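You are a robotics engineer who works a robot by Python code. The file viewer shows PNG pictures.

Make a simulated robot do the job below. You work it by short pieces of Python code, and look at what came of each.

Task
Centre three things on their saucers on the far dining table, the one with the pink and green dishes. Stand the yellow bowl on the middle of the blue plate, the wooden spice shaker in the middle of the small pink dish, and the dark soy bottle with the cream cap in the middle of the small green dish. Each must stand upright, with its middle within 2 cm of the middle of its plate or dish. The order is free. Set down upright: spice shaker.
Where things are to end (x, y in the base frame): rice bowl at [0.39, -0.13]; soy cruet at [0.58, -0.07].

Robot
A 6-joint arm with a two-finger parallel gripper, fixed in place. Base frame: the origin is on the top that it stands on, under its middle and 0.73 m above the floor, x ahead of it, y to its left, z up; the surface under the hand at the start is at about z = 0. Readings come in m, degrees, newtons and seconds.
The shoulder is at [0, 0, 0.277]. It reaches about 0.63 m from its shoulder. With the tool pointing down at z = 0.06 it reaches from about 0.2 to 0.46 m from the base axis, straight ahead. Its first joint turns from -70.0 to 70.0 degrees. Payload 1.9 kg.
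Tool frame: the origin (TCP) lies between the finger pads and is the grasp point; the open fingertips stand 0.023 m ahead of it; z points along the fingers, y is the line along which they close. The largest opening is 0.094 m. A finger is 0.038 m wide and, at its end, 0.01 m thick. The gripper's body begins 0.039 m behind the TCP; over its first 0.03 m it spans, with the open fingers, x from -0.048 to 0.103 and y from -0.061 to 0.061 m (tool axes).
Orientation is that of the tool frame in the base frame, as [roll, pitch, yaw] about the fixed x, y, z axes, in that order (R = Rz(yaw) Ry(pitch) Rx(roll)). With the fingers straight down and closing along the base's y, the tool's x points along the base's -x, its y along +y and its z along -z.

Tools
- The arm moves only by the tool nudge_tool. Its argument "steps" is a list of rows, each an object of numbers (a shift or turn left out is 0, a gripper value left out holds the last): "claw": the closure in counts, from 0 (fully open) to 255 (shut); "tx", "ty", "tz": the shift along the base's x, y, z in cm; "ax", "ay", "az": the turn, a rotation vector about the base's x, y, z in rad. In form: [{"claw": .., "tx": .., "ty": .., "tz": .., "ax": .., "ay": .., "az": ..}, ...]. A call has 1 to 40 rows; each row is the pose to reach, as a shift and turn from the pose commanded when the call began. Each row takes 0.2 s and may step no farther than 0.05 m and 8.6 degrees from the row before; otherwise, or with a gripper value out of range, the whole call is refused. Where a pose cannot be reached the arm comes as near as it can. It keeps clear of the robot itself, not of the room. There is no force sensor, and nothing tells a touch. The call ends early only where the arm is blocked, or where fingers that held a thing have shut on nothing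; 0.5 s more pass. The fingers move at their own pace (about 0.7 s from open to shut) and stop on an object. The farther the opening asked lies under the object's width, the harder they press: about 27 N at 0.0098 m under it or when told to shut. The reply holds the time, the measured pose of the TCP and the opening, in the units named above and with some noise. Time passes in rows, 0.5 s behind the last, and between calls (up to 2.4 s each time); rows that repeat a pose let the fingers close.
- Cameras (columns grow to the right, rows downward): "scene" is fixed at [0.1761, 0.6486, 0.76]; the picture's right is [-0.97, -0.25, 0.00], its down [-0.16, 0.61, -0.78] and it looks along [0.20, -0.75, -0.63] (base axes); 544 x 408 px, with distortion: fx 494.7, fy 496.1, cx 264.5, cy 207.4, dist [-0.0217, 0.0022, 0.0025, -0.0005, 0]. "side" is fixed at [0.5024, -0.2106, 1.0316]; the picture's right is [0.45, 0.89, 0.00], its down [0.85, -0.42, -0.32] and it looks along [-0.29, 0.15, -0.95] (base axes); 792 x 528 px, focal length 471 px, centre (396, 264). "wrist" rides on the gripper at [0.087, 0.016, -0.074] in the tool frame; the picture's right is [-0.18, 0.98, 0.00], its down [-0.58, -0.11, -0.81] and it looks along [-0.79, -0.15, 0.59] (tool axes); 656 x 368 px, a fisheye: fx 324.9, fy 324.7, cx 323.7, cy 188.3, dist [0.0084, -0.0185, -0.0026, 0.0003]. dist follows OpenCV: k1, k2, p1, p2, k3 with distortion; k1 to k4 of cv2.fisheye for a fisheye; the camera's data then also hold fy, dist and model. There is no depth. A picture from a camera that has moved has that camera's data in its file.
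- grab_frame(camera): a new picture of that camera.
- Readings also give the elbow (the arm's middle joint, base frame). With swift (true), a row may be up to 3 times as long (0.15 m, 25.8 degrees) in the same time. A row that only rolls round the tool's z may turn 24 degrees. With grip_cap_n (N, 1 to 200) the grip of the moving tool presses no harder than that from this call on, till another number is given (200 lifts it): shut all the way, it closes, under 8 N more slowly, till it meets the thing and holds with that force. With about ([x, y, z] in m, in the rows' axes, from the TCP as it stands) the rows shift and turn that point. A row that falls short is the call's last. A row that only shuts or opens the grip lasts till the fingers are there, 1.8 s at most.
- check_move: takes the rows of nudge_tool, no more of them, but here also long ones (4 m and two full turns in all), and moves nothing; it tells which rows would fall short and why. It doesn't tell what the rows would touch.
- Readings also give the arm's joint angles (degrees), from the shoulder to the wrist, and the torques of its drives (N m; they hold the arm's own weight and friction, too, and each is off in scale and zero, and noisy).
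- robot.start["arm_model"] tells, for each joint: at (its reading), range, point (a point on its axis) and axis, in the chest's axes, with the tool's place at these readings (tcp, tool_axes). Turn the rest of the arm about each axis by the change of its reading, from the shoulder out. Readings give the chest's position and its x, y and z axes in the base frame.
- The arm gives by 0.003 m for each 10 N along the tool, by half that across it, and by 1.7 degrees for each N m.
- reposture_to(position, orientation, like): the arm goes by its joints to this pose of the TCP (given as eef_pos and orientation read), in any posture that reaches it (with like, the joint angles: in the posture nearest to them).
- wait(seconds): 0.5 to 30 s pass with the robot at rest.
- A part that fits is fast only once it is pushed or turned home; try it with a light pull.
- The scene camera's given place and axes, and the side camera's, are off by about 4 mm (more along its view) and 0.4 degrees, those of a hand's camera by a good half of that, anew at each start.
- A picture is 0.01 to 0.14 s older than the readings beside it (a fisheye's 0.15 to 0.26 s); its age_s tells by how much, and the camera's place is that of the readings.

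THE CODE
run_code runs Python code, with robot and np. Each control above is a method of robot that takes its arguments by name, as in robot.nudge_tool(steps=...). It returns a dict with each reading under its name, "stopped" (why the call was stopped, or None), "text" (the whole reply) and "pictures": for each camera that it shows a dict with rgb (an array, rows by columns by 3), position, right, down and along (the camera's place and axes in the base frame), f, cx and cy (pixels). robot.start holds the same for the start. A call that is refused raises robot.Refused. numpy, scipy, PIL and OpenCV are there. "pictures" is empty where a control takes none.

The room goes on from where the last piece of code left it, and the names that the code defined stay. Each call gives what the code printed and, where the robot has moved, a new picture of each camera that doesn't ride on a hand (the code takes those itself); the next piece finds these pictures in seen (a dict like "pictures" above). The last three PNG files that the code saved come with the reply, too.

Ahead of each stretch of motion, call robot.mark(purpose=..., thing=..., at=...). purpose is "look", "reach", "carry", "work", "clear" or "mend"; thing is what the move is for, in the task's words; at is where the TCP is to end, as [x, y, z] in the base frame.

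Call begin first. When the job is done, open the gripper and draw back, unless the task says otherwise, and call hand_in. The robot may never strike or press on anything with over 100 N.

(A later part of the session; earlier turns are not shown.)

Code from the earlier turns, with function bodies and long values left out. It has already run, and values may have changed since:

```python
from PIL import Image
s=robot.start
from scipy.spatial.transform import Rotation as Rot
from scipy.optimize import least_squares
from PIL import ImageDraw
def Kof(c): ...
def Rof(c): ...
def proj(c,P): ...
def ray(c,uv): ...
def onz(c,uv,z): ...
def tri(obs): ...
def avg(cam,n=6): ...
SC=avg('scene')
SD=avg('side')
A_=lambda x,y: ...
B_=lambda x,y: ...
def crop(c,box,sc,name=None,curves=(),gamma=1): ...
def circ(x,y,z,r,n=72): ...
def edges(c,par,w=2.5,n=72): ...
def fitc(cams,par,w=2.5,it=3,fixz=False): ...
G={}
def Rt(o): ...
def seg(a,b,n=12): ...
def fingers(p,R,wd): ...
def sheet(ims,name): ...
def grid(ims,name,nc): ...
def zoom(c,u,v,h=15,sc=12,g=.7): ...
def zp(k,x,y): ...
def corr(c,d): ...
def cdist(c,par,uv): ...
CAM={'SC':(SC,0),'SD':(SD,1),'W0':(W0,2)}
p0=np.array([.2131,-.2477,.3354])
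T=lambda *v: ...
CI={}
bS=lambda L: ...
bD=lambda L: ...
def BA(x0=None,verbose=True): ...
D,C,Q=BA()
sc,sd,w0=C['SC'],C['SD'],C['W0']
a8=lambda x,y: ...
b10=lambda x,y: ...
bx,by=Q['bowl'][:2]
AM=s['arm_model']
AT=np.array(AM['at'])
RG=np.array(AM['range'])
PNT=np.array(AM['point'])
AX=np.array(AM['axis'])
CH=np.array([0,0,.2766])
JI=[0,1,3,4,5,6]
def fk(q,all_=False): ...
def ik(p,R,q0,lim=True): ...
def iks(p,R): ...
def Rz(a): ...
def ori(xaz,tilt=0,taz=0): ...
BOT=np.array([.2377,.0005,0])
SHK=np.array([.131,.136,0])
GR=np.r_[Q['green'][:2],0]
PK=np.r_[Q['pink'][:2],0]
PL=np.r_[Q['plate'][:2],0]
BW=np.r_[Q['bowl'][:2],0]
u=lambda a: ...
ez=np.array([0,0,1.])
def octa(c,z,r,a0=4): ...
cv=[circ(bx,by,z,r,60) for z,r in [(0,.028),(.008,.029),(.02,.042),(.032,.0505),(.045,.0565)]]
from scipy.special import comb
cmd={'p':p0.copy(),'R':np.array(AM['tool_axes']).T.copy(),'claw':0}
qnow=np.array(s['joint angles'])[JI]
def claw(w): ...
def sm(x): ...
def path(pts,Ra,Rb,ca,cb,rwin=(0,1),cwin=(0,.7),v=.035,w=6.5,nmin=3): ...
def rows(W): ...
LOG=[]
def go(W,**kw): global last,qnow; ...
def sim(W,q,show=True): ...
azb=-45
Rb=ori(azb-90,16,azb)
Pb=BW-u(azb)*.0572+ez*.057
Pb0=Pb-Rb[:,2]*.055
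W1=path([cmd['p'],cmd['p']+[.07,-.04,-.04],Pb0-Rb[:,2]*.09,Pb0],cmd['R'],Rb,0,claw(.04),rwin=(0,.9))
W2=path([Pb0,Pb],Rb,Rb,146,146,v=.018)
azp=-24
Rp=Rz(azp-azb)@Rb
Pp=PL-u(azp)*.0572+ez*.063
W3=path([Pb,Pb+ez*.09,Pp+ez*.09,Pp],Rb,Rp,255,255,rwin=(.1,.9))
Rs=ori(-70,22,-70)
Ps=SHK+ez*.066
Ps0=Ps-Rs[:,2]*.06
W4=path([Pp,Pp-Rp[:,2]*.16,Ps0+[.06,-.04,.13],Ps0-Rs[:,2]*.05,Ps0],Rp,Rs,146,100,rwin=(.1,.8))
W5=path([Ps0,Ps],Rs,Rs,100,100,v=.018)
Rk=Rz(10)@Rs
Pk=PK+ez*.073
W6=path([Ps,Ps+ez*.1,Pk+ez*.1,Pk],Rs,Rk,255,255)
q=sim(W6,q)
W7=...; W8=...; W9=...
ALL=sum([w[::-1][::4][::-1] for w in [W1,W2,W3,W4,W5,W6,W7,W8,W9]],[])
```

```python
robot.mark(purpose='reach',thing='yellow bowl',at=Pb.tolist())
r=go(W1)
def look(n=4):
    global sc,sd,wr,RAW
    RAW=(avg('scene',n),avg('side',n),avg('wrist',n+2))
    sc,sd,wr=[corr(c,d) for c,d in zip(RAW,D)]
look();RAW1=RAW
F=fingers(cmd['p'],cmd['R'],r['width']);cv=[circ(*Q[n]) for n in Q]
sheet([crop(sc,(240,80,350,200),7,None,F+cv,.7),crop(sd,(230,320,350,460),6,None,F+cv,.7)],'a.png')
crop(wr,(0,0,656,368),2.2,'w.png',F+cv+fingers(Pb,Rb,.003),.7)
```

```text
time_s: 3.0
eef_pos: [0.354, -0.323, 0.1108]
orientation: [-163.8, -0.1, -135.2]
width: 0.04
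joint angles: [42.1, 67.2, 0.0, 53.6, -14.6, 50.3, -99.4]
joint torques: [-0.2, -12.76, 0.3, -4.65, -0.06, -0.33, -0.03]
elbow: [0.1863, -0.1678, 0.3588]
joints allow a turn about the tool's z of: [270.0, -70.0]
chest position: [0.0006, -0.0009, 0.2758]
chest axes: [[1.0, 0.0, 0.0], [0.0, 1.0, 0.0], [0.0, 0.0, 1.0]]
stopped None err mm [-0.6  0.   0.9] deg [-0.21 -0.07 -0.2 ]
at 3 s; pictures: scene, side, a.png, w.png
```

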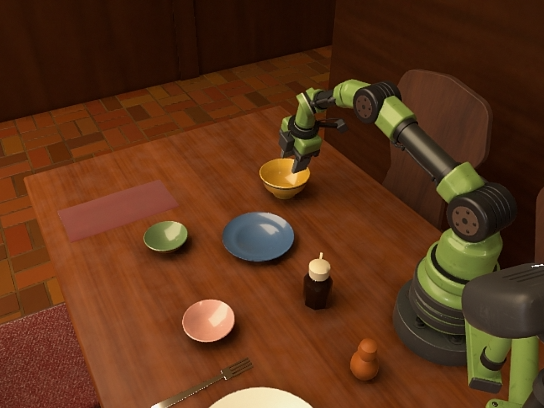

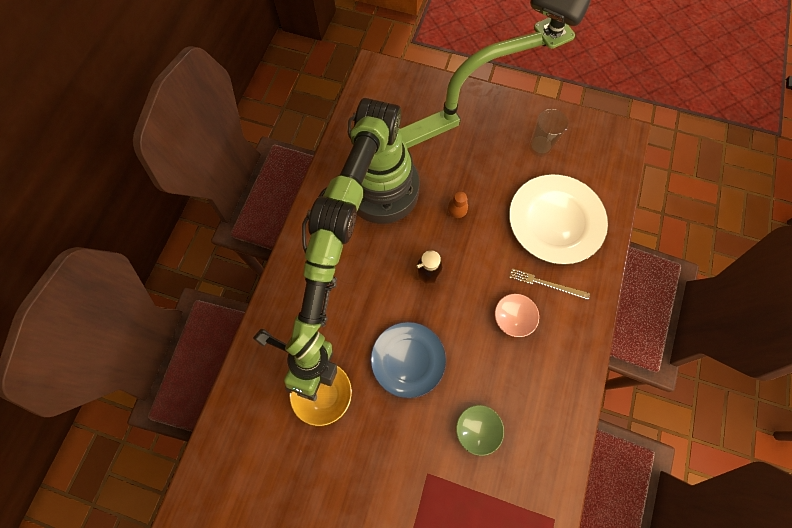

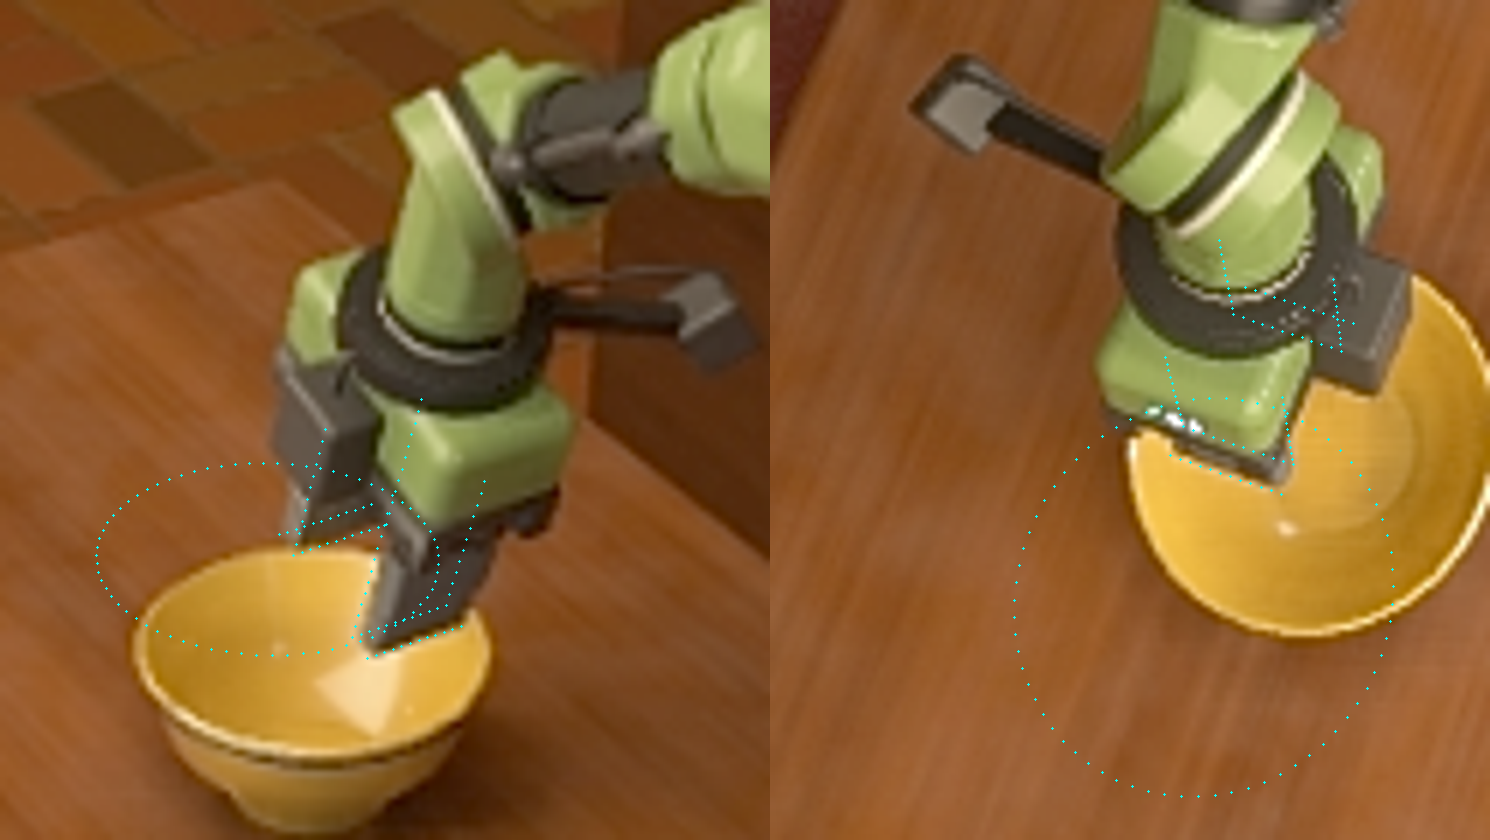

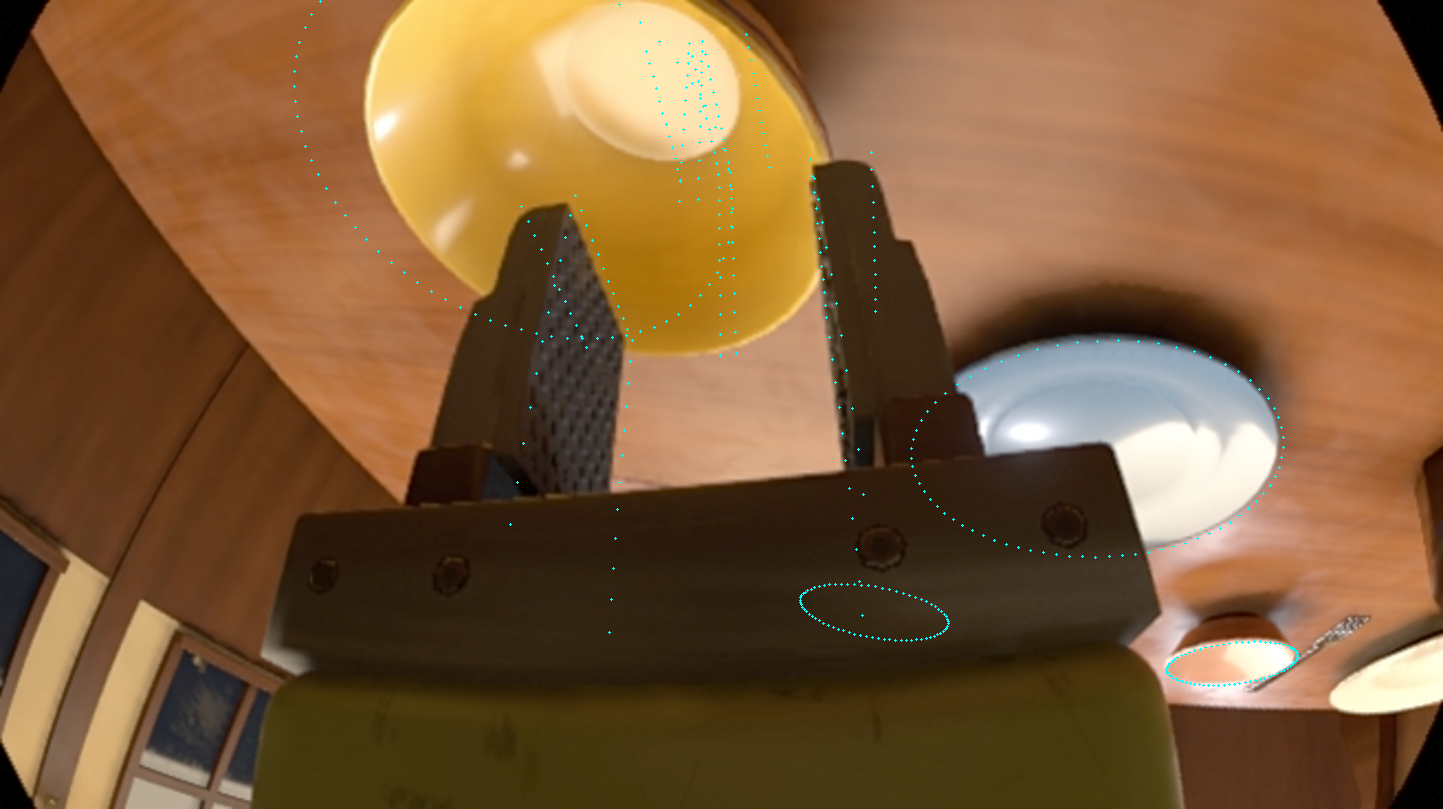

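```python
look();RAW1=RAW
g=tri([(sc,(284.5,173)),(sd,(321,394))])[0];print(g)
for cams in ([sc,sd],[sc,sd,wr]): print(fitc(cams,[*g,.0618],w=3.5))
for c in (sc,sd,wr): print(fitc([c],[g[0],g[1],.0594,.0618],w=4,fixz=True))
for n in ['plate','green','pink']: print(n,fitc([sc,sd],Q[n]),Q[n])
d1=np.abs(RAW[0]['rgb'].astype(int)-SC['rgb']).clip(0,85).astype(np.uint8)*3;d2=np.abs(RAW[1]['rgb'].astype(int)-SD['rgb']).clip(0,85).astype(np.uint8)*3
sheet([Image.fromarray(d1),Image.fromarray(d2)],'a.png')
```

```text
[ 0.3782 -0.3229  0.0557]
(array([ 0.3777, -0.3219,  0.0594,  0.0617]), np.float64(0.19088572705341242))
(array([ 0.3779, -0.3223,  0.0571,  0.0611]), np.float64(0.5818729089547092))
(array([ 0.3773, -0.3223,  0.0594,  0.062 ]), np.float64(0.15616678075904))
(array([ 0.3781, -0.3218,  0.0594,  0.0615]), np.float64(0.2846219585127959))
(array([ 0.379 , -0.3216,  0.0594,  0.0632]), np.float64(1.8583933902327263))
plate (array([ 0.3926, -0.1318,  0.0179,  0.0794]), np.float64(0.20144329356202315)) [ 0.3927 -0.1319  0.0181  0.0792]
green (array([ 0.5837, -0.0693,  0.0271,  0.047 ]), np.float64(0.3063019940888126)) [ 0.5837 -0.0693  0.0272  0.047 ]
pink (array([0.4169, 0.1209, 0.0282, 0.0479]), np.float64(0.1017020517224699)) [0.4169 0.121  0.0282 0.048 ]
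at 3 s; pictures: a.png
```

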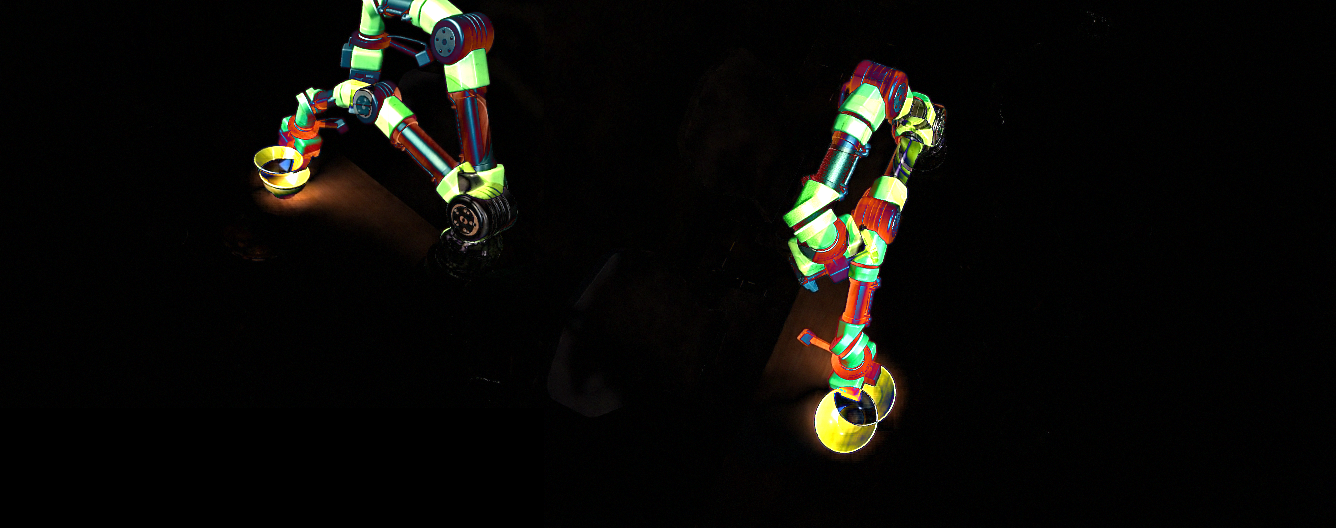

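```python
def obs(c,p,w=6,mask=None,thr=.7):
    p,e=fitc([c],p,w=w,it=2,fixz=True);p,e=fitc([c],p,w=2.5,it=2,fixz=True);uv,nr,st=edges(c,p,2);H,Wd=c['rgb'].shape[:2]
    k=(np.abs(cdist(c,p,uv))<thr)&(uv[:,1]>3)&(uv[:,1]<H-3)&(uv[:,0]>3)&(uv[:,0]<Wd-3)&(st>1.0)
    if mask is not None: k&=mask(uv)
    return uv[k]
def rawobs(c,p,w,mask):
    uv,nr,st=edges(c,p,w);H,Wd=c['rgb'].shape[:2];pu=proj(c,circ(*p))
    return uv[(pu[:,1]>w)&(pu[:,1]<H-w)&(pu[:,0]>w)&(pu[:,0]<Wd-w)&(st>1.0)&mask(pu)]
CAM['W1']=(RAW1[2],2);G['bowl2']=np.array([.3777,-.3219,.0594,.0617])
ob=rawobs(wr,G['bowl2'],8,lambda v:(v[:,0]<208)|((v[:,0]>292)&(v[:,0]<362)&(v[:,1]>110)))
op=rawobs(wr,Q['plate'],6,lambda v:(v[:,0]>448)&((v[:,1]<195)|(v[:,0]>530)))
CI['bowl2']=[('SC',obs(sc,G['bowl2'],2.5),1.3),('SD',obs(sd,G['bowl2'],2.5),1.3),('W1',ob,2.5)]
CI['plate'].append(('W1',op,2.5))
D,C,Q=BA()
sc,sd,wr=[corr(c,d) for c,d in zip(RAW,D)]
im=crop(wr,(150,0,656,330),3,None,fingers(cmd['p'],cmd['R'],.04)+[circ(*Q[n]) for n in ['bowl2','plate','pink']],.8)
d=ImageDraw.Draw(im)
for a,b in np.r_[ob,op]: x,y=(a+.5-150)*3,(b+.5)*3;d.ellipse([x-2,y-2,x+2,y+2],fill=(255,0,0))
im.save('w.png')
cv=[circ(*Q['plate'][:2],.005,.05),circ(*Q['plate'])]
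sheet([crop(C['SC'],(218,205,300,270),7,None,cv),crop(C['SD'],(366,318,451,402),6,None,cv),crop(C['W0'],(365,12,482,115),5,None,cv)],'a.png')
```

```text
cam/sig [ 0.7 -0.9  0.1  1.2  0.   0.4 -0.6 -0.3 -0.3  0.5  0.1 -0.7  0.1  0.5
 -0.   1.5 -0.8  0.6]
res [ 0.1  0.7 -0.3  0.6 -1.2  0.6  0.1  0.4  0.9 -0.5  0.2 -0.3  0.6 -0.4
  0.8  0.7 -0.9 -0.5 -0.9 -0.4 -0.2 -0.6 -0.2 -0.4  0.3  0.3 -1.   0.4
 -0.3  0.4  0.4 -0.7 -0.7 -0.1 -0.5 -0.3 -0.  -0.7 -0.5  0.  -0.6  0.
 -0.5 -0.9 -0.  -0.1 -0.   0.1 -0.2 -0.2 -1.4 -1.6]
{'m1': array([ 0.6114, -0.2017,  0.0005]), 'm2': array([ 0.7021, -0.2896,  0.0009]), 'm3': array([ 0.7971, -0.0179,  0.002 ]), 'f1': array([0.3247, 0.169 , 0.0013]), 'f2': array([0.4535, 0.2982, 0.0041])} [0.0889 0.0391 0.0863]
bowl [ 0.4075 -0.3755  0.0585  0.0622] +- [0.0008 0.0008 0.001  0.0002] [('SC', 0.2), ('SD', 0.14), ('W0', 0.22)]
plate [ 0.3945 -0.132   0.0171  0.0795] +- [0.0007 0.0007 0.0007 0.0002] [('SC', 0.21), ('SD', 0.23), ('W0', 0.23), ('W1', 0.74)]
green [ 0.5861 -0.0691  0.0268  0.0472] +- [0.001  0.0011 0.001  0.0003] [('SC', 0.22), ('SD', 0.26)]
pink [0.4184 0.1216 0.0277 0.0482] +- [0.0009 0.0009 0.0009 0.0002] [('SC', 0.17), ('SD', 0.18), ('W0', 0.19)]
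bowl2 [ 0.3792 -0.3234  0.0574  0.0619] +- [0.0008 0.0008 0.001  0.0003] [('SC', 0.27), ('SD', 0.31), ('W1', 0.93)]
at 3 s; pictures: w.png, a.png
```

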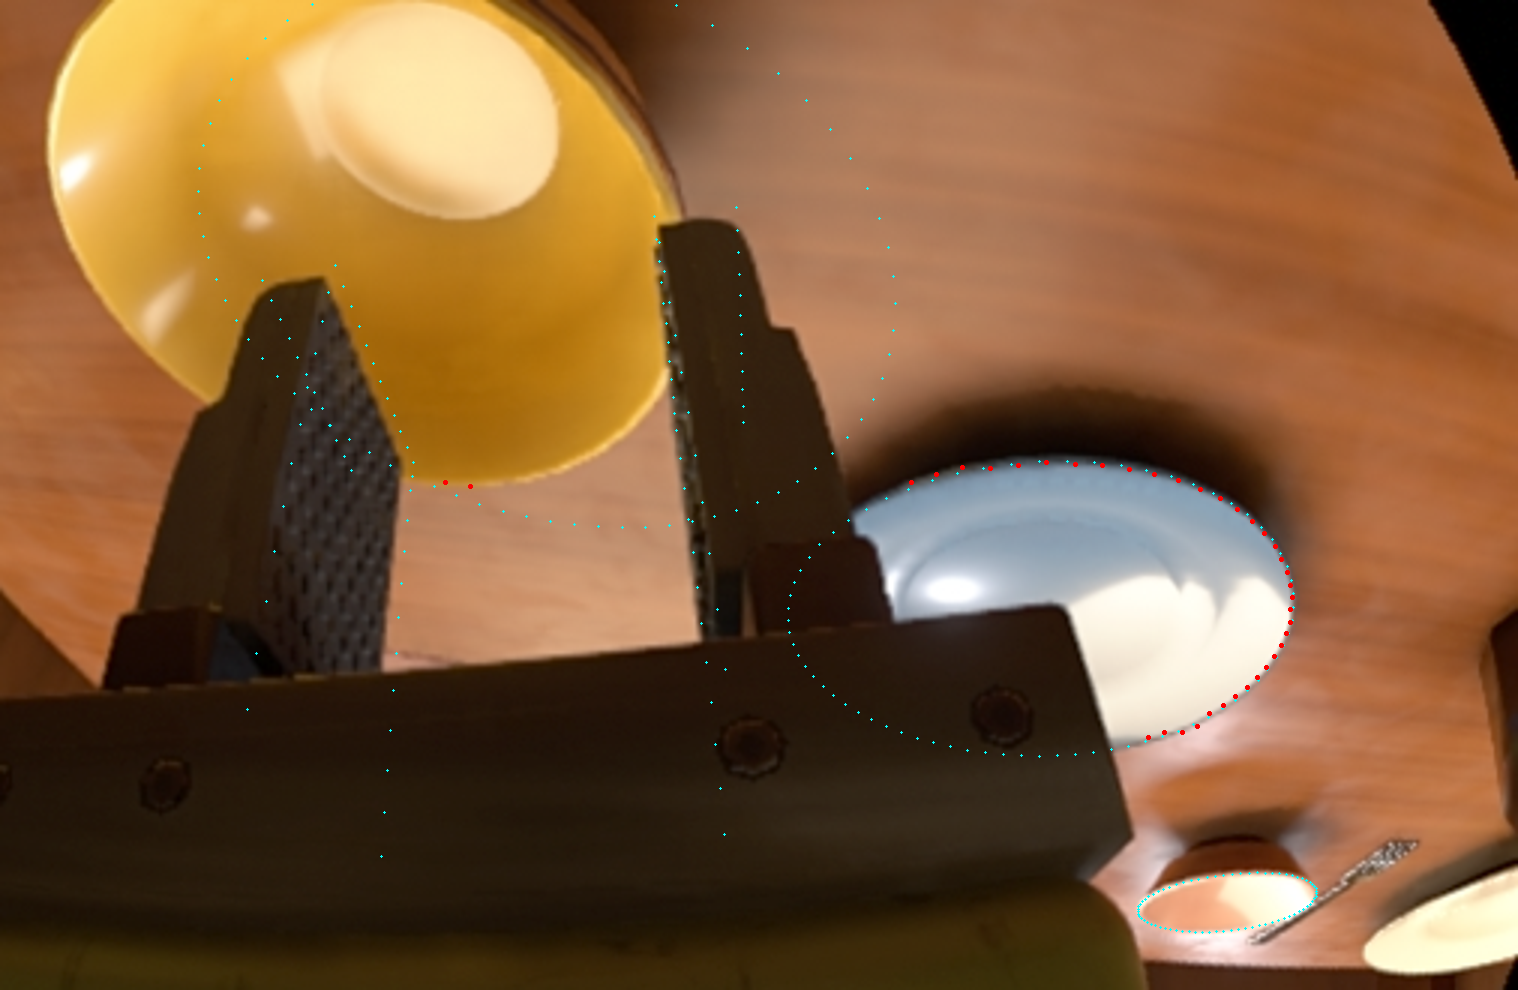

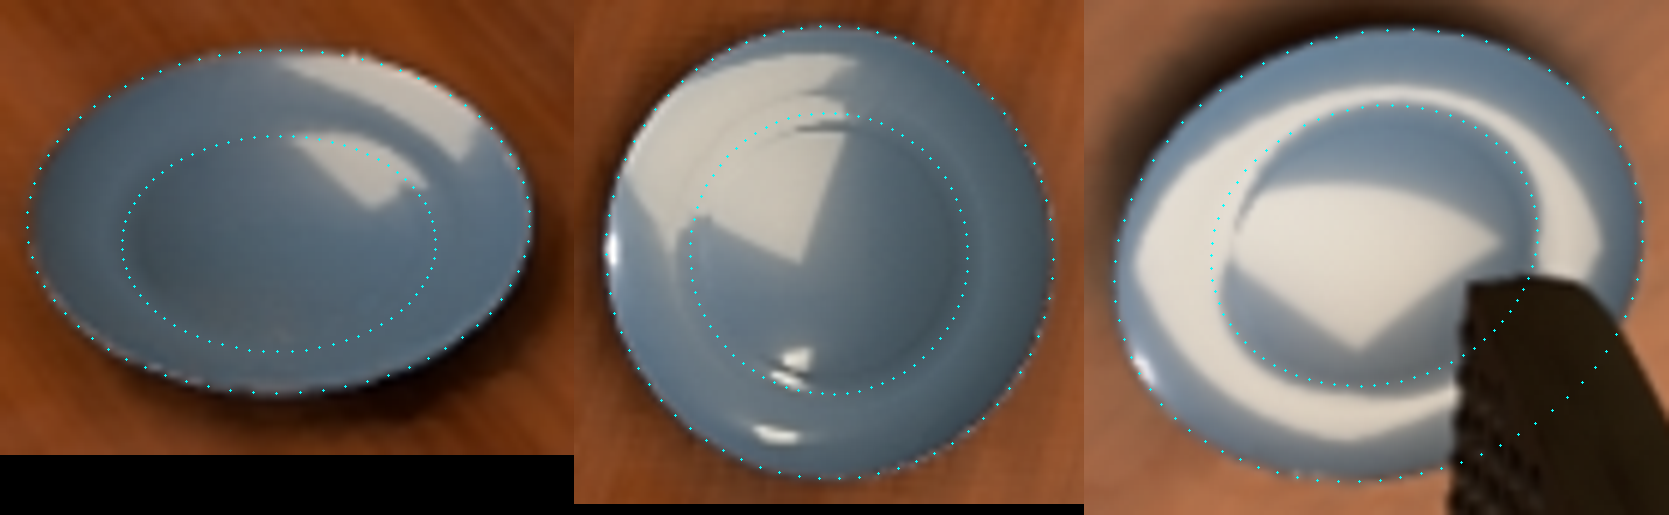

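```python
del CI['bowl2'];CI['plate'].pop();del CAM['W1']
D,C,Q=BA(verbose=False)
r=robot.wait(seconds=0.6);print(r['text'])
look();RAW1=RAW;print([c['age_s'] for c in RAW])
cv=[circ(*G['bowl2']),circ(*Q['plate']),circ(*Q['pink'])]
sheet([crop(sc,(220,110,350,270),5,None,cv,.7),crop(sd,(250,300,450,460),4,None,cv,.7)],'a.png')
crop(wr,(0,0,656,368),2.2,'w.png',cv,.7)
```

```text
time_s: 3.8
eef_pos: [0.3541, -0.3229, 0.1108]
orientation: [-163.8, -0.1, -135.2]
width: 0.04
joint angles: [42.0, 67.2, 0.0, 53.7, -14.6, 50.2, -99.3]
joint torques: [0.06, -13.46, 0.26, -4.23, 0.0, -0.22, -0.09]
elbow: [0.1863, -0.1678, 0.3588]
chest position: [0.0006, -0.0009, 0.2758]
chest axes: [[1.0, 0.0, 0.0], [0.0, 1.0, 0.0], [0.0, 0.0, 1.0]]
[0.022, 0.023, 0.212]
at 4 s; pictures: scene, side, a.png, w.png
```

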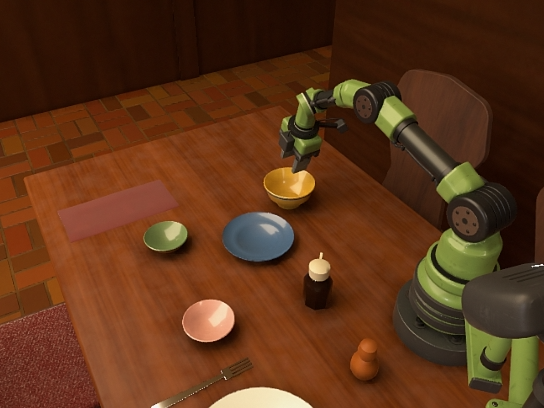

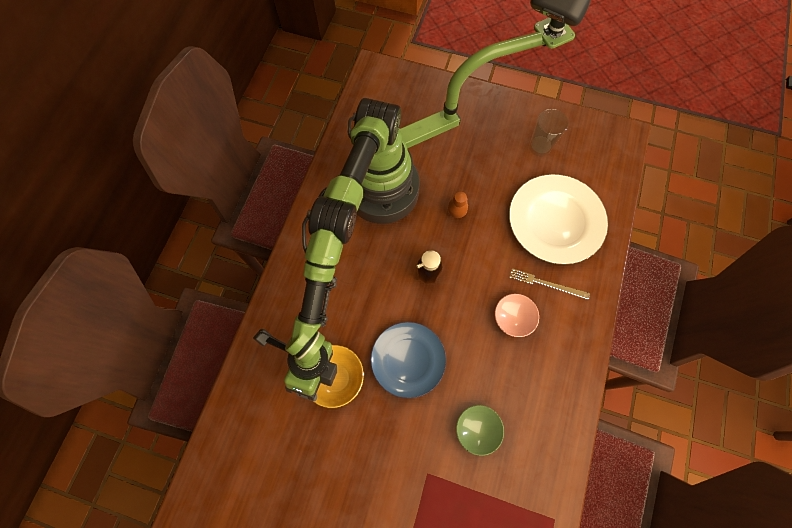

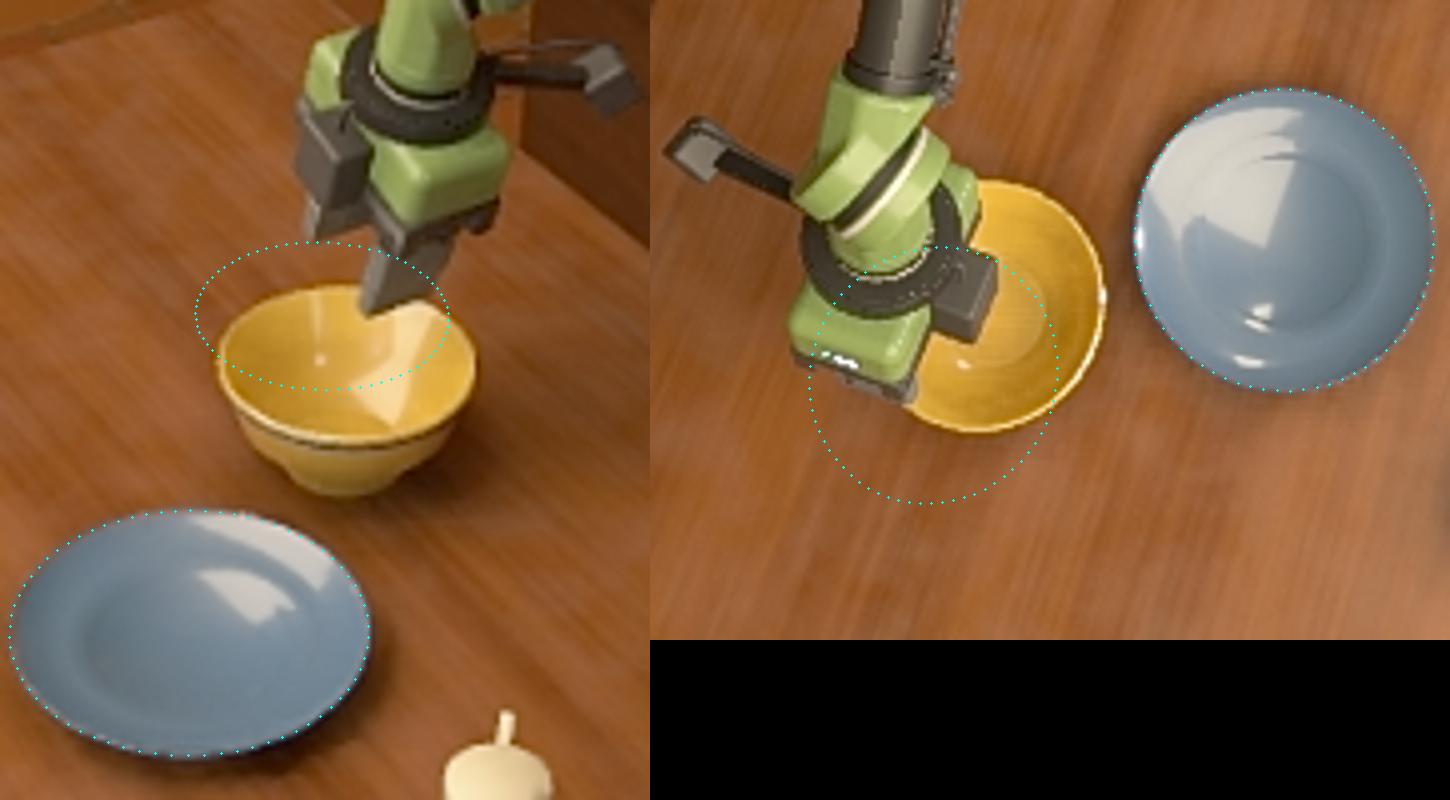

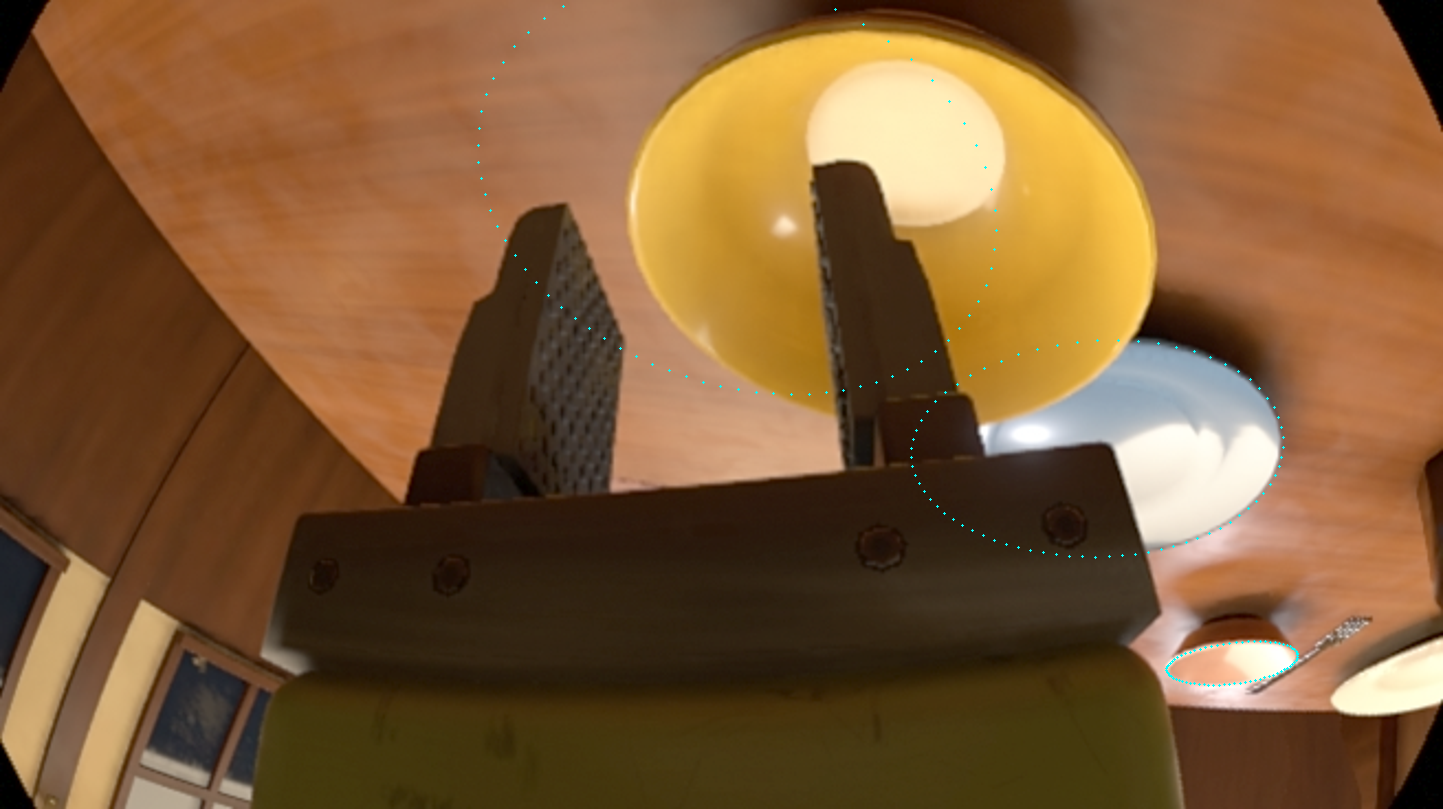

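```python
g=onz(sc,(289,182.5),.0594)[0];p2,e=fitc([sc],[*g,.0618],w=3.5,fixz=True);print(p2,e)
man=np.array([(628,205),(660,112),(760,46),(870,29),(1000,58),(1110,150),(1156,255),(1130,340),(1030,410),(760,388),(670,312)])/2.2-.5
rr=least_squares(lambda p:cdist(wr,(p[0],p[1],.0594,p[2]),man),[p2[0],p2[1],.06]);print(rr.x,rr.fun)
pw=np.array([rr.x[0],rr.x[1],.0594,rr.x[2]])
CAM['W1']=(RAW1[2],2);G['bowl2']=p2
ob=rawobs(wr,pw,2.5,lambda v:(v[:,0]<370)|(v[:,0]>455)|(v[:,1]<60))
op=rawobs(wr,Q['plate'],6,lambda v:(v[:,0]>530))
os_=rawobs(sd,p2,2.5,lambda v:(v[:,0]>335)|((v[:,0]>318)&(v[:,1]>400)))
CI['bowl2']=[('SC',obs(sc,p2,2.5),1.3),('SD',os_,1.3),('W1',ob,4)]
CI['plate'].append(('W1',op,4))
D,C,Q=BA()
sc,sd,wr=[corr(c,d) for c,d in zip(RAW,D)]
im=crop(wr,(150,0,656,330),3,'w.png',fingers(cmd['p'],cmd['R'],.04)+[circ(*Q[n]) for n in ['bowl2','plate','pink']]+[circ(*Q['plate'][:2],.006,.049)],.8)
crop(wr,(520,260,610,325),12,'a.png',[circ(*Q['pink']),circ(*Q['pink'][:2],0,.025)],.6)
```

```text
[ 0.3577 -0.2862  0.0594  0.0618] 0.19338449098650973
[ 0.3593 -0.2878  0.0609] [-0.4827 -1.6245 -0.1173  0.4165  0.5934  2.3778 -2.0791 -1.5375  1.129
  0.7412  1.5478]
cam/sig [ 0.8 -0.8  0.1  1.2  0.1  0.5 -0.7 -0.1 -0.2  0.4  0.  -0.5  0.1  0.4
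 -0.   1.5 -1.   0.6]
res [ 0.1  0.8 -0.3  0.7 -1.2  0.6  0.1  0.4  0.7 -0.5  0.  -0.3  0.4 -0.1
  0.6  0.9 -1.1 -0.3 -1.1 -0.2 -0.2 -0.5 -0.3 -0.3  0.3  0.3 -0.8  0.4
 -0.2  0.3  0.4 -0.6 -0.6 -0.  -0.5 -0.2  0.1 -0.7 -0.4  0.  -0.6  0.1
 -0.5 -0.8 -0.  -0.   0.   0.  -0.1 -0.3 -1.3 -1.5]
{'m1': array([ 0.6108, -0.201 ,  0.0008]), 'm2': array([ 0.7017, -0.2889,  0.0011]), 'm3': array([ 0.7962, -0.0172,  0.0021]), 'f1': array([0.3241, 0.1692, 0.0018]), 'f2': array([0.4527, 0.2985, 0.0047])} [0.0885 0.0397 0.0861]
bowl [ 0.4073 -0.3747  0.0589  0.0621] +- [0.0008 0.0008 0.001  0.0002] [('SC', 0.18), ('SD', 0.15), ('W0', 0.21)]
plate [ 0.3939 -0.1315  0.0177  0.0795] +- [0.0007 0.0007 0.0008 0.0002] [('SC', 0.21), ('SD', 0.22), ('W0', 0.22), ('W1', 0.48)]
green [ 0.5854 -0.0686  0.0272  0.0471] +- [0.0009 0.0011 0.001  0.0003] [('SC', 0.23), ('SD', 0.27)]
pink [0.4178 0.1219 0.0281 0.0481] +- [0.0008 0.0009 0.0009 0.0002] [('SC', 0.17), ('SD', 0.18), ('W0', 0.18)]
bowl2 [ 0.3596 -0.2863  0.0589  0.0617] +- [0.0006 0.0005 0.0007 0.0003] [('SC', 0.25), ('SD', 0.32), ('W1', 0.78)]
at 4 s; pictures: w.png, a.png
```

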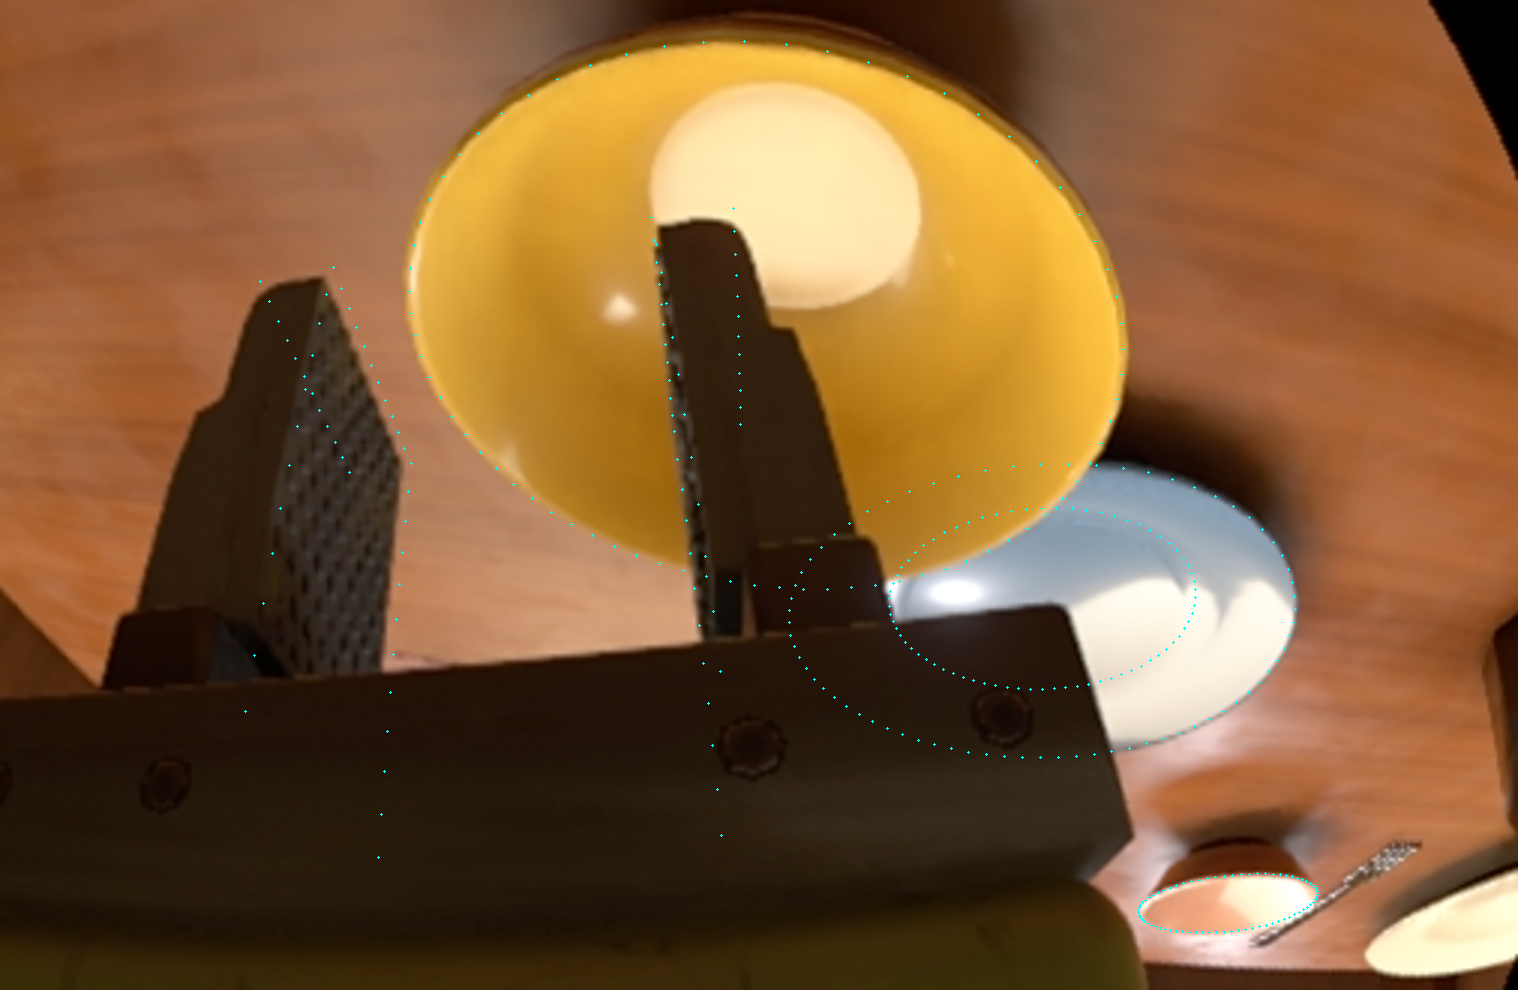

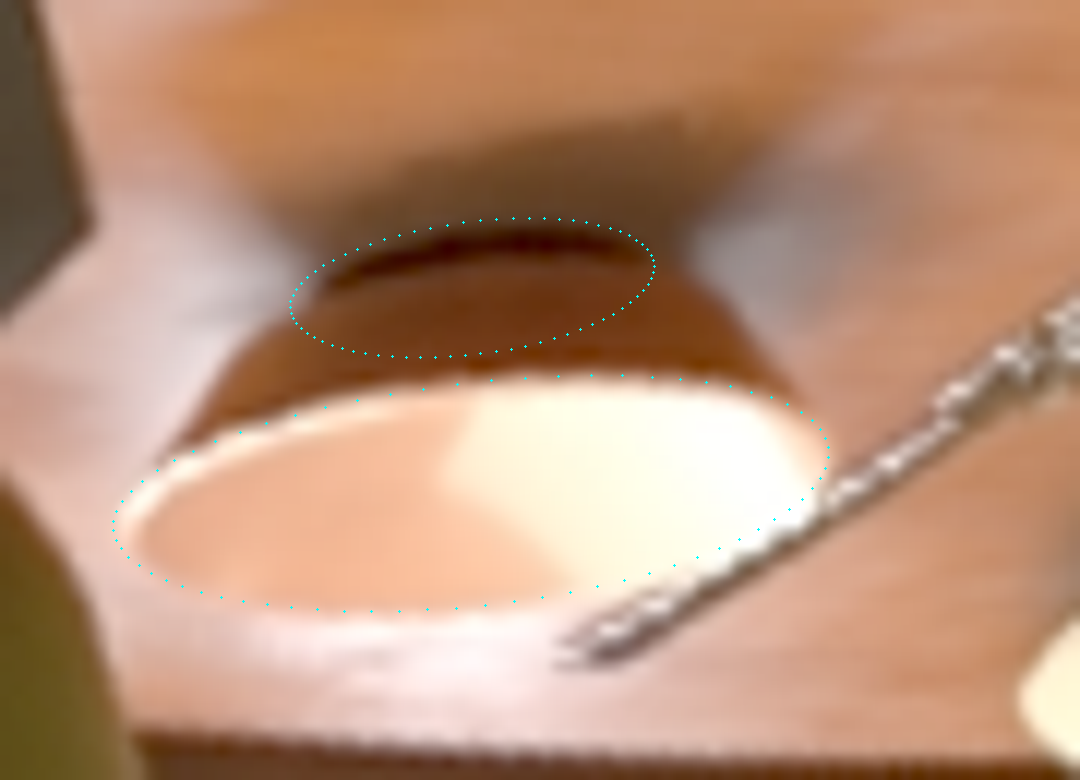

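```python
def boxes(w):
    B=[]
    for sg in(-1,1):
        y=sorted([sg*w/2,sg*(w/2+.011)]);B.append(([-.019,y[0],-.039],[.019,y[1],.023]))
        y=sorted([sg*w/2,sg*(w/2+.016)]);B.append(([-.019,y[0],-.039],[.019,y[1],.006]))
    B+=[([-.03,-.061,-.1],[.03,.061,-.039]),([-.048,-.022,-.1],[0,.022,-.05]),([.07,-.005,-.1],[.105,.035,-.058]),([-.04,-.04,-.2],[.04,.04,-.1])]
    return [(np.array(a),np.array(b)) for a,b in B]
def clear(W,pts):
    out=[]
    for p,R,c in W:
        L=(pts-p)@R;out.append(min(np.linalg.norm(np.maximum(np.maximum(a-L,L-b),0),axis=1).min() for a,b in boxes(.094*(1-c/255))))
    return (np.array(out)*1000).round(0)
def lathe(c,prof): return np.concatenate([circ(c[0],c[1],c[2]+z,r) for z,r in prof])
BOWLP=[(0,.028),(.012,.036),(.025,.05),(.032,.054),(.045,.0585),(.06,.062),(.06,.059),(.032,.05),(.012,.026)]
BW=np.array([.3593,-.2864,0]);PL=np.array([.3933,-.1317,0]);GR=np.array([.5843,-.069,0]);PK=np.array([.4174,.1215,0])
Pb=BW-u(azb)*.0578+ez*.057;Pb0=Pb-Rb[:,2]*.055
W=path([cmd['p'],Pb0+ez*.004,Pb0,Pb0,Pb],Rb,Rb,146,146,v=.022)
print(clear(W,lathe(BW,BOWLP)));sim(W,qnow)
assert clear(W,lathe(BW,BOWLP)).min()>8
robot.mark(purpose='reach',thing='yellow bowl',at=Pb.tolist())
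r=go(W);look()
cv=[circ(*Q['bowl2'])]+fingers(cmd['p'],cmd['R'],r['width'])
sheet([crop(sc,(240,110,370,240),6,None,cv,.7),crop(sd,(270,290,400,420),6,None,cv,.7)],'a.png')
crop(wr,(0,0,656,368),2.2,'w.png',cv,.7)
```

```text
[23. 23. 21. 21. 24. 21. 16. 16. 15.]
 n 9 err 0.0 end [ 37.  61.  90. -14.  16. -77.] maxstep [ 1.  4. 10.  1.  7.  5.] q3 54.0 96.0 q4 -15.0 q5min 16.0
time_s: 6.0
eef_pos: [0.3176, -0.2449, 0.0571]
orientation: [-163.8, -0.1, -135.2]
width: 0.04
joint angles: [36.6, 60.4, 0.0, 90.5, -14.6, 15.4, -75.3]
joint torques: [0.22, -10.88, 0.29, -3.32, 0.02, -0.3, -0.11]
elbow: [0.1898, -0.1439, 0.38]
joints allow a turn about the tool's z of: [250.0, -100.0]
chest position: [0.0006, -0.0009, 0.2758]
chest axes: [[1.0, 0.0, 0.0], [0.0, 1.0, 0.0], [0.0, 0.0, 1.0]]
stopped None err mm [-0.8  0.6  0.1] deg [-0.21 -0.07 -0.2 ]
at 6 s; pictures: scene, side, a.png, w.png
```

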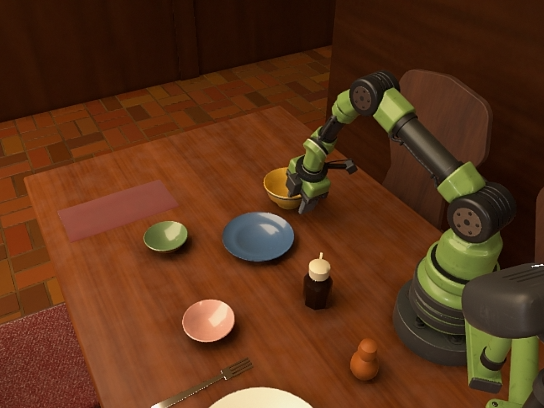

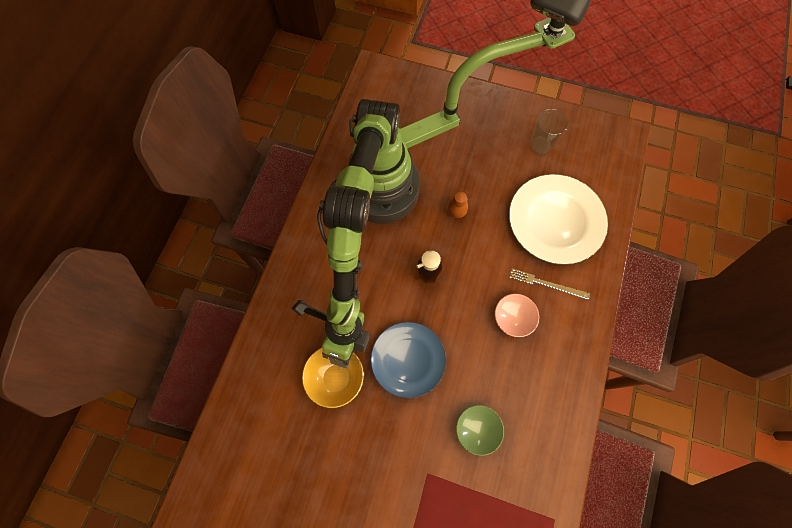

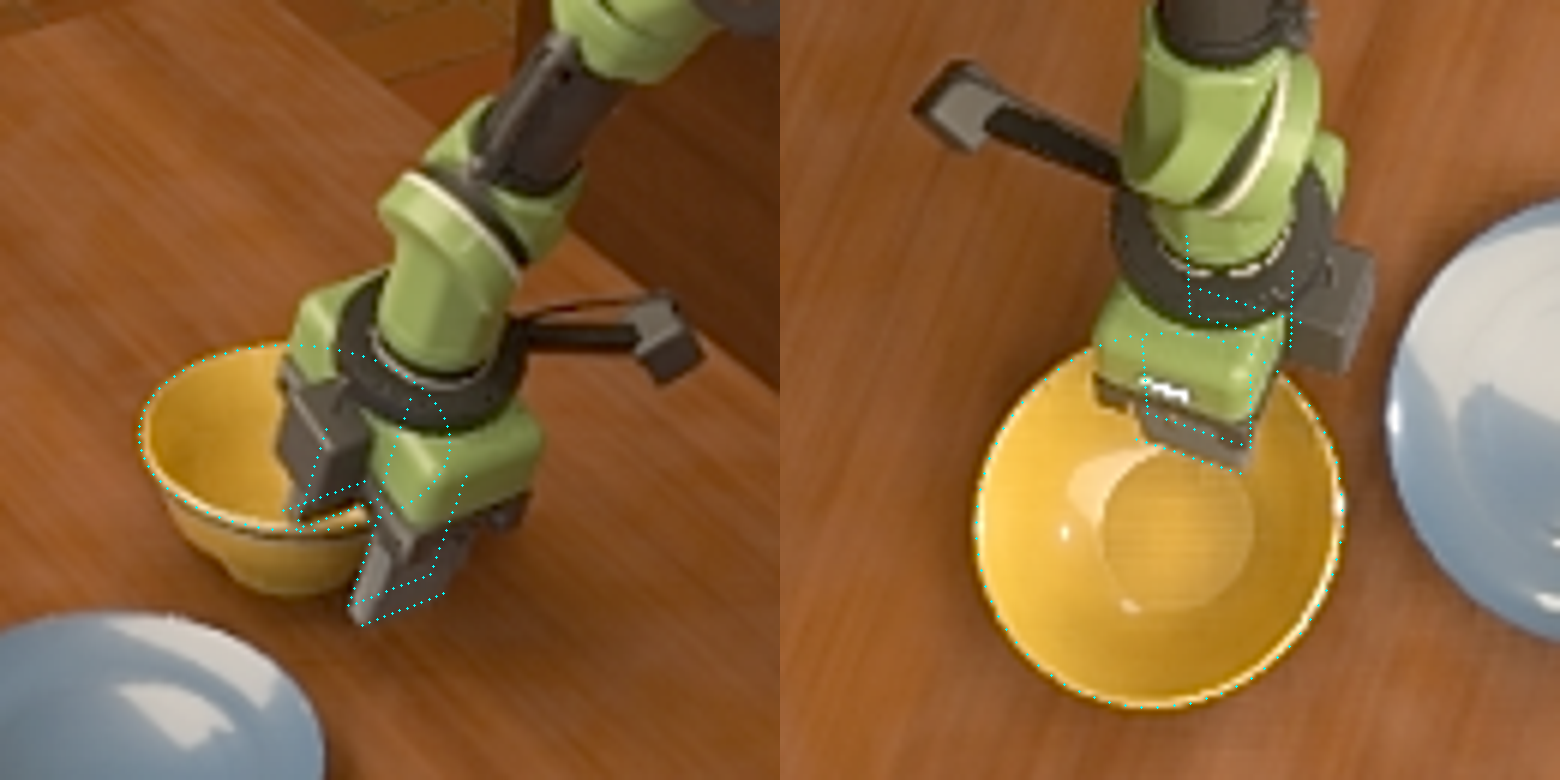

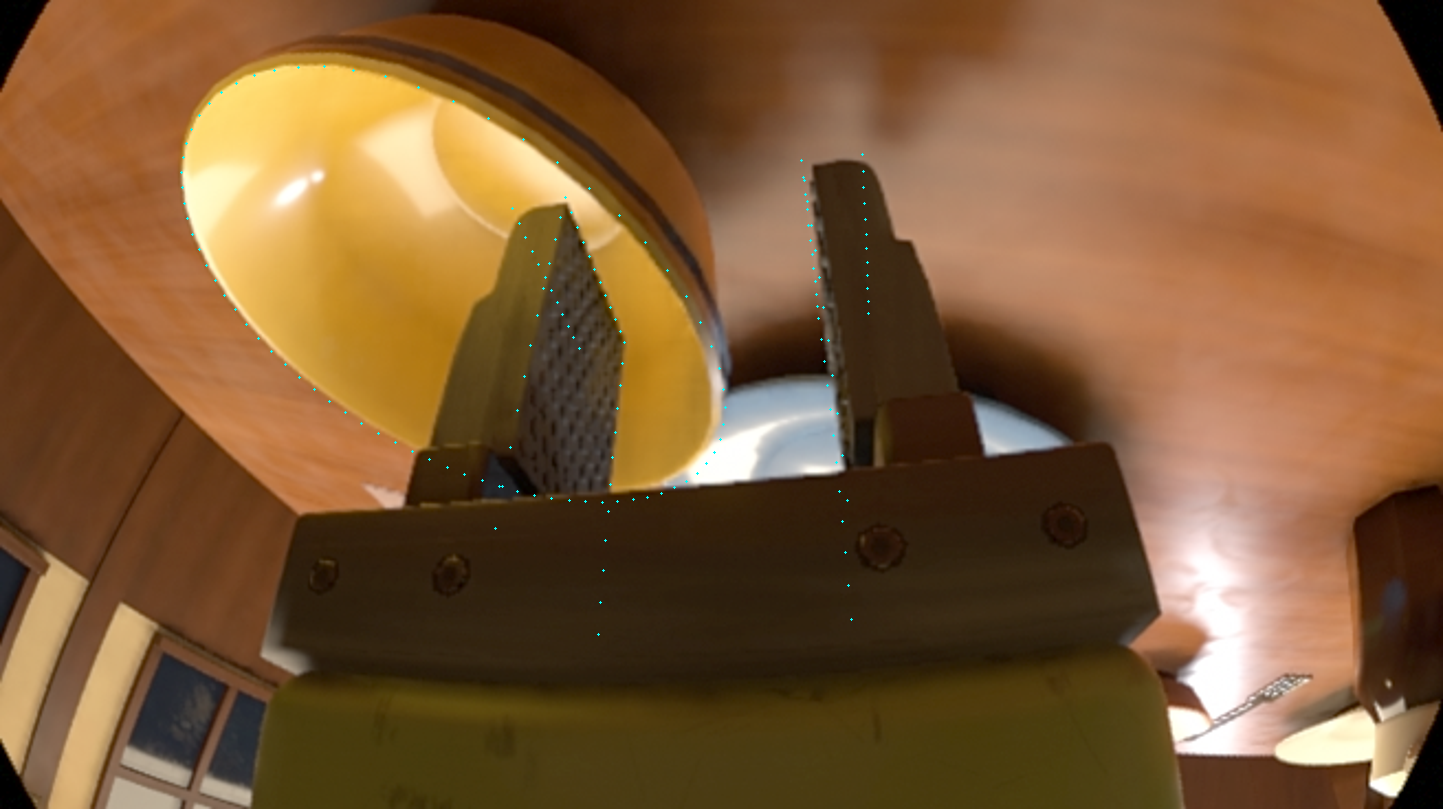

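```python
RAW2=RAW
BOTPTS=np.r_[lathe(BOT,[(0,.03),(.02,.03),(.04,.03),(.06,.03),(.076,.019),(.097,.019)]),[[.2399,-.035,.099]]]
for azp in(-45,-55,-62,-70):
    Rp=Rz(azp-azb)@Rb;Pp=PL-u(azp)*.0578+ez*.063
    Wt=path([Pb,Pb+ez*.07,Pp+ez*.065,Pp],Rb,Rp,146,146,rwin=(.1,.9));print(azp,clear(Wt,BOTPTS).min());sim(Wt,qnow)
r=go([(Pb,Rb,255)]);look()
cv=[circ(*Q['bowl2'])]
sheet([crop(sc,(240,110,370,240),6,None,cv,.7),crop(sd,(270,290,400,420),6,None,cv,.7)],'a.png')
crop(wr,(0,0,656,368),2.2,'w.png',cv,.7)
```

```text
-45 45.0
 n 9 err 0.0 end [ 10.  56. 102. -50.  15. -15.] maxstep [ 5.  4.  4.  7.  2. 12.] q3 90.0 103.0 q4 -50.0 q5min 15.0
-55 49.0
 n 9 err 0.0 end [  8.  57.  98. -46.  21. -10.] maxstep [ 6.  4.  4.  6.  2. 13.] q3 90.0 100.0 q4 -46.0 q5min 15.0
-62 51.0
 n 9 err 0.0 end [  7.  58.  94. -43.  26.  -8.] maxstep [ 6.  4.  3.  7.  3. 15.] q3 90.0 99.0 q4 -43.0 q5min 15.0
-70 38.0
 n 9 err 0.0 end [  5.  60.  89. -41.  32.  -5.] maxstep [ 6.  4.  3.  8.  4. 17.] q3 89.0 97.0 q4 -41.0 q5min 15.0
time_s: 6.8
eef_pos: [0.318, -0.2464, 0.0595]
orientation: [-163.2, 0.0, -135.2]
width: 0.0096
joint angles: [36.7, 60.1, 0.0, 91.0, -15.0, 14.3, -74.3]
joint torques: [-0.12, -9.0, 0.31, -1.24, -0.02, 0.16, -0.15]
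elbow: [0.1892, -0.1401, 0.3844]
joints allow a turn about the tool's z of: [250.0, -100.0]
chest position: [0.0006, -0.0009, 0.2758]
chest axes: [[1.0, 0.0, 0.0], [0.0, 1.0, 0.0], [0.0, 0.0, 1.0]]
stopped None err mm [-0.4 -0.9  2.5] deg [-0.57 -0.56 -0.2 ]
at 7 s; pictures: scene, side, a.png, w.png
```

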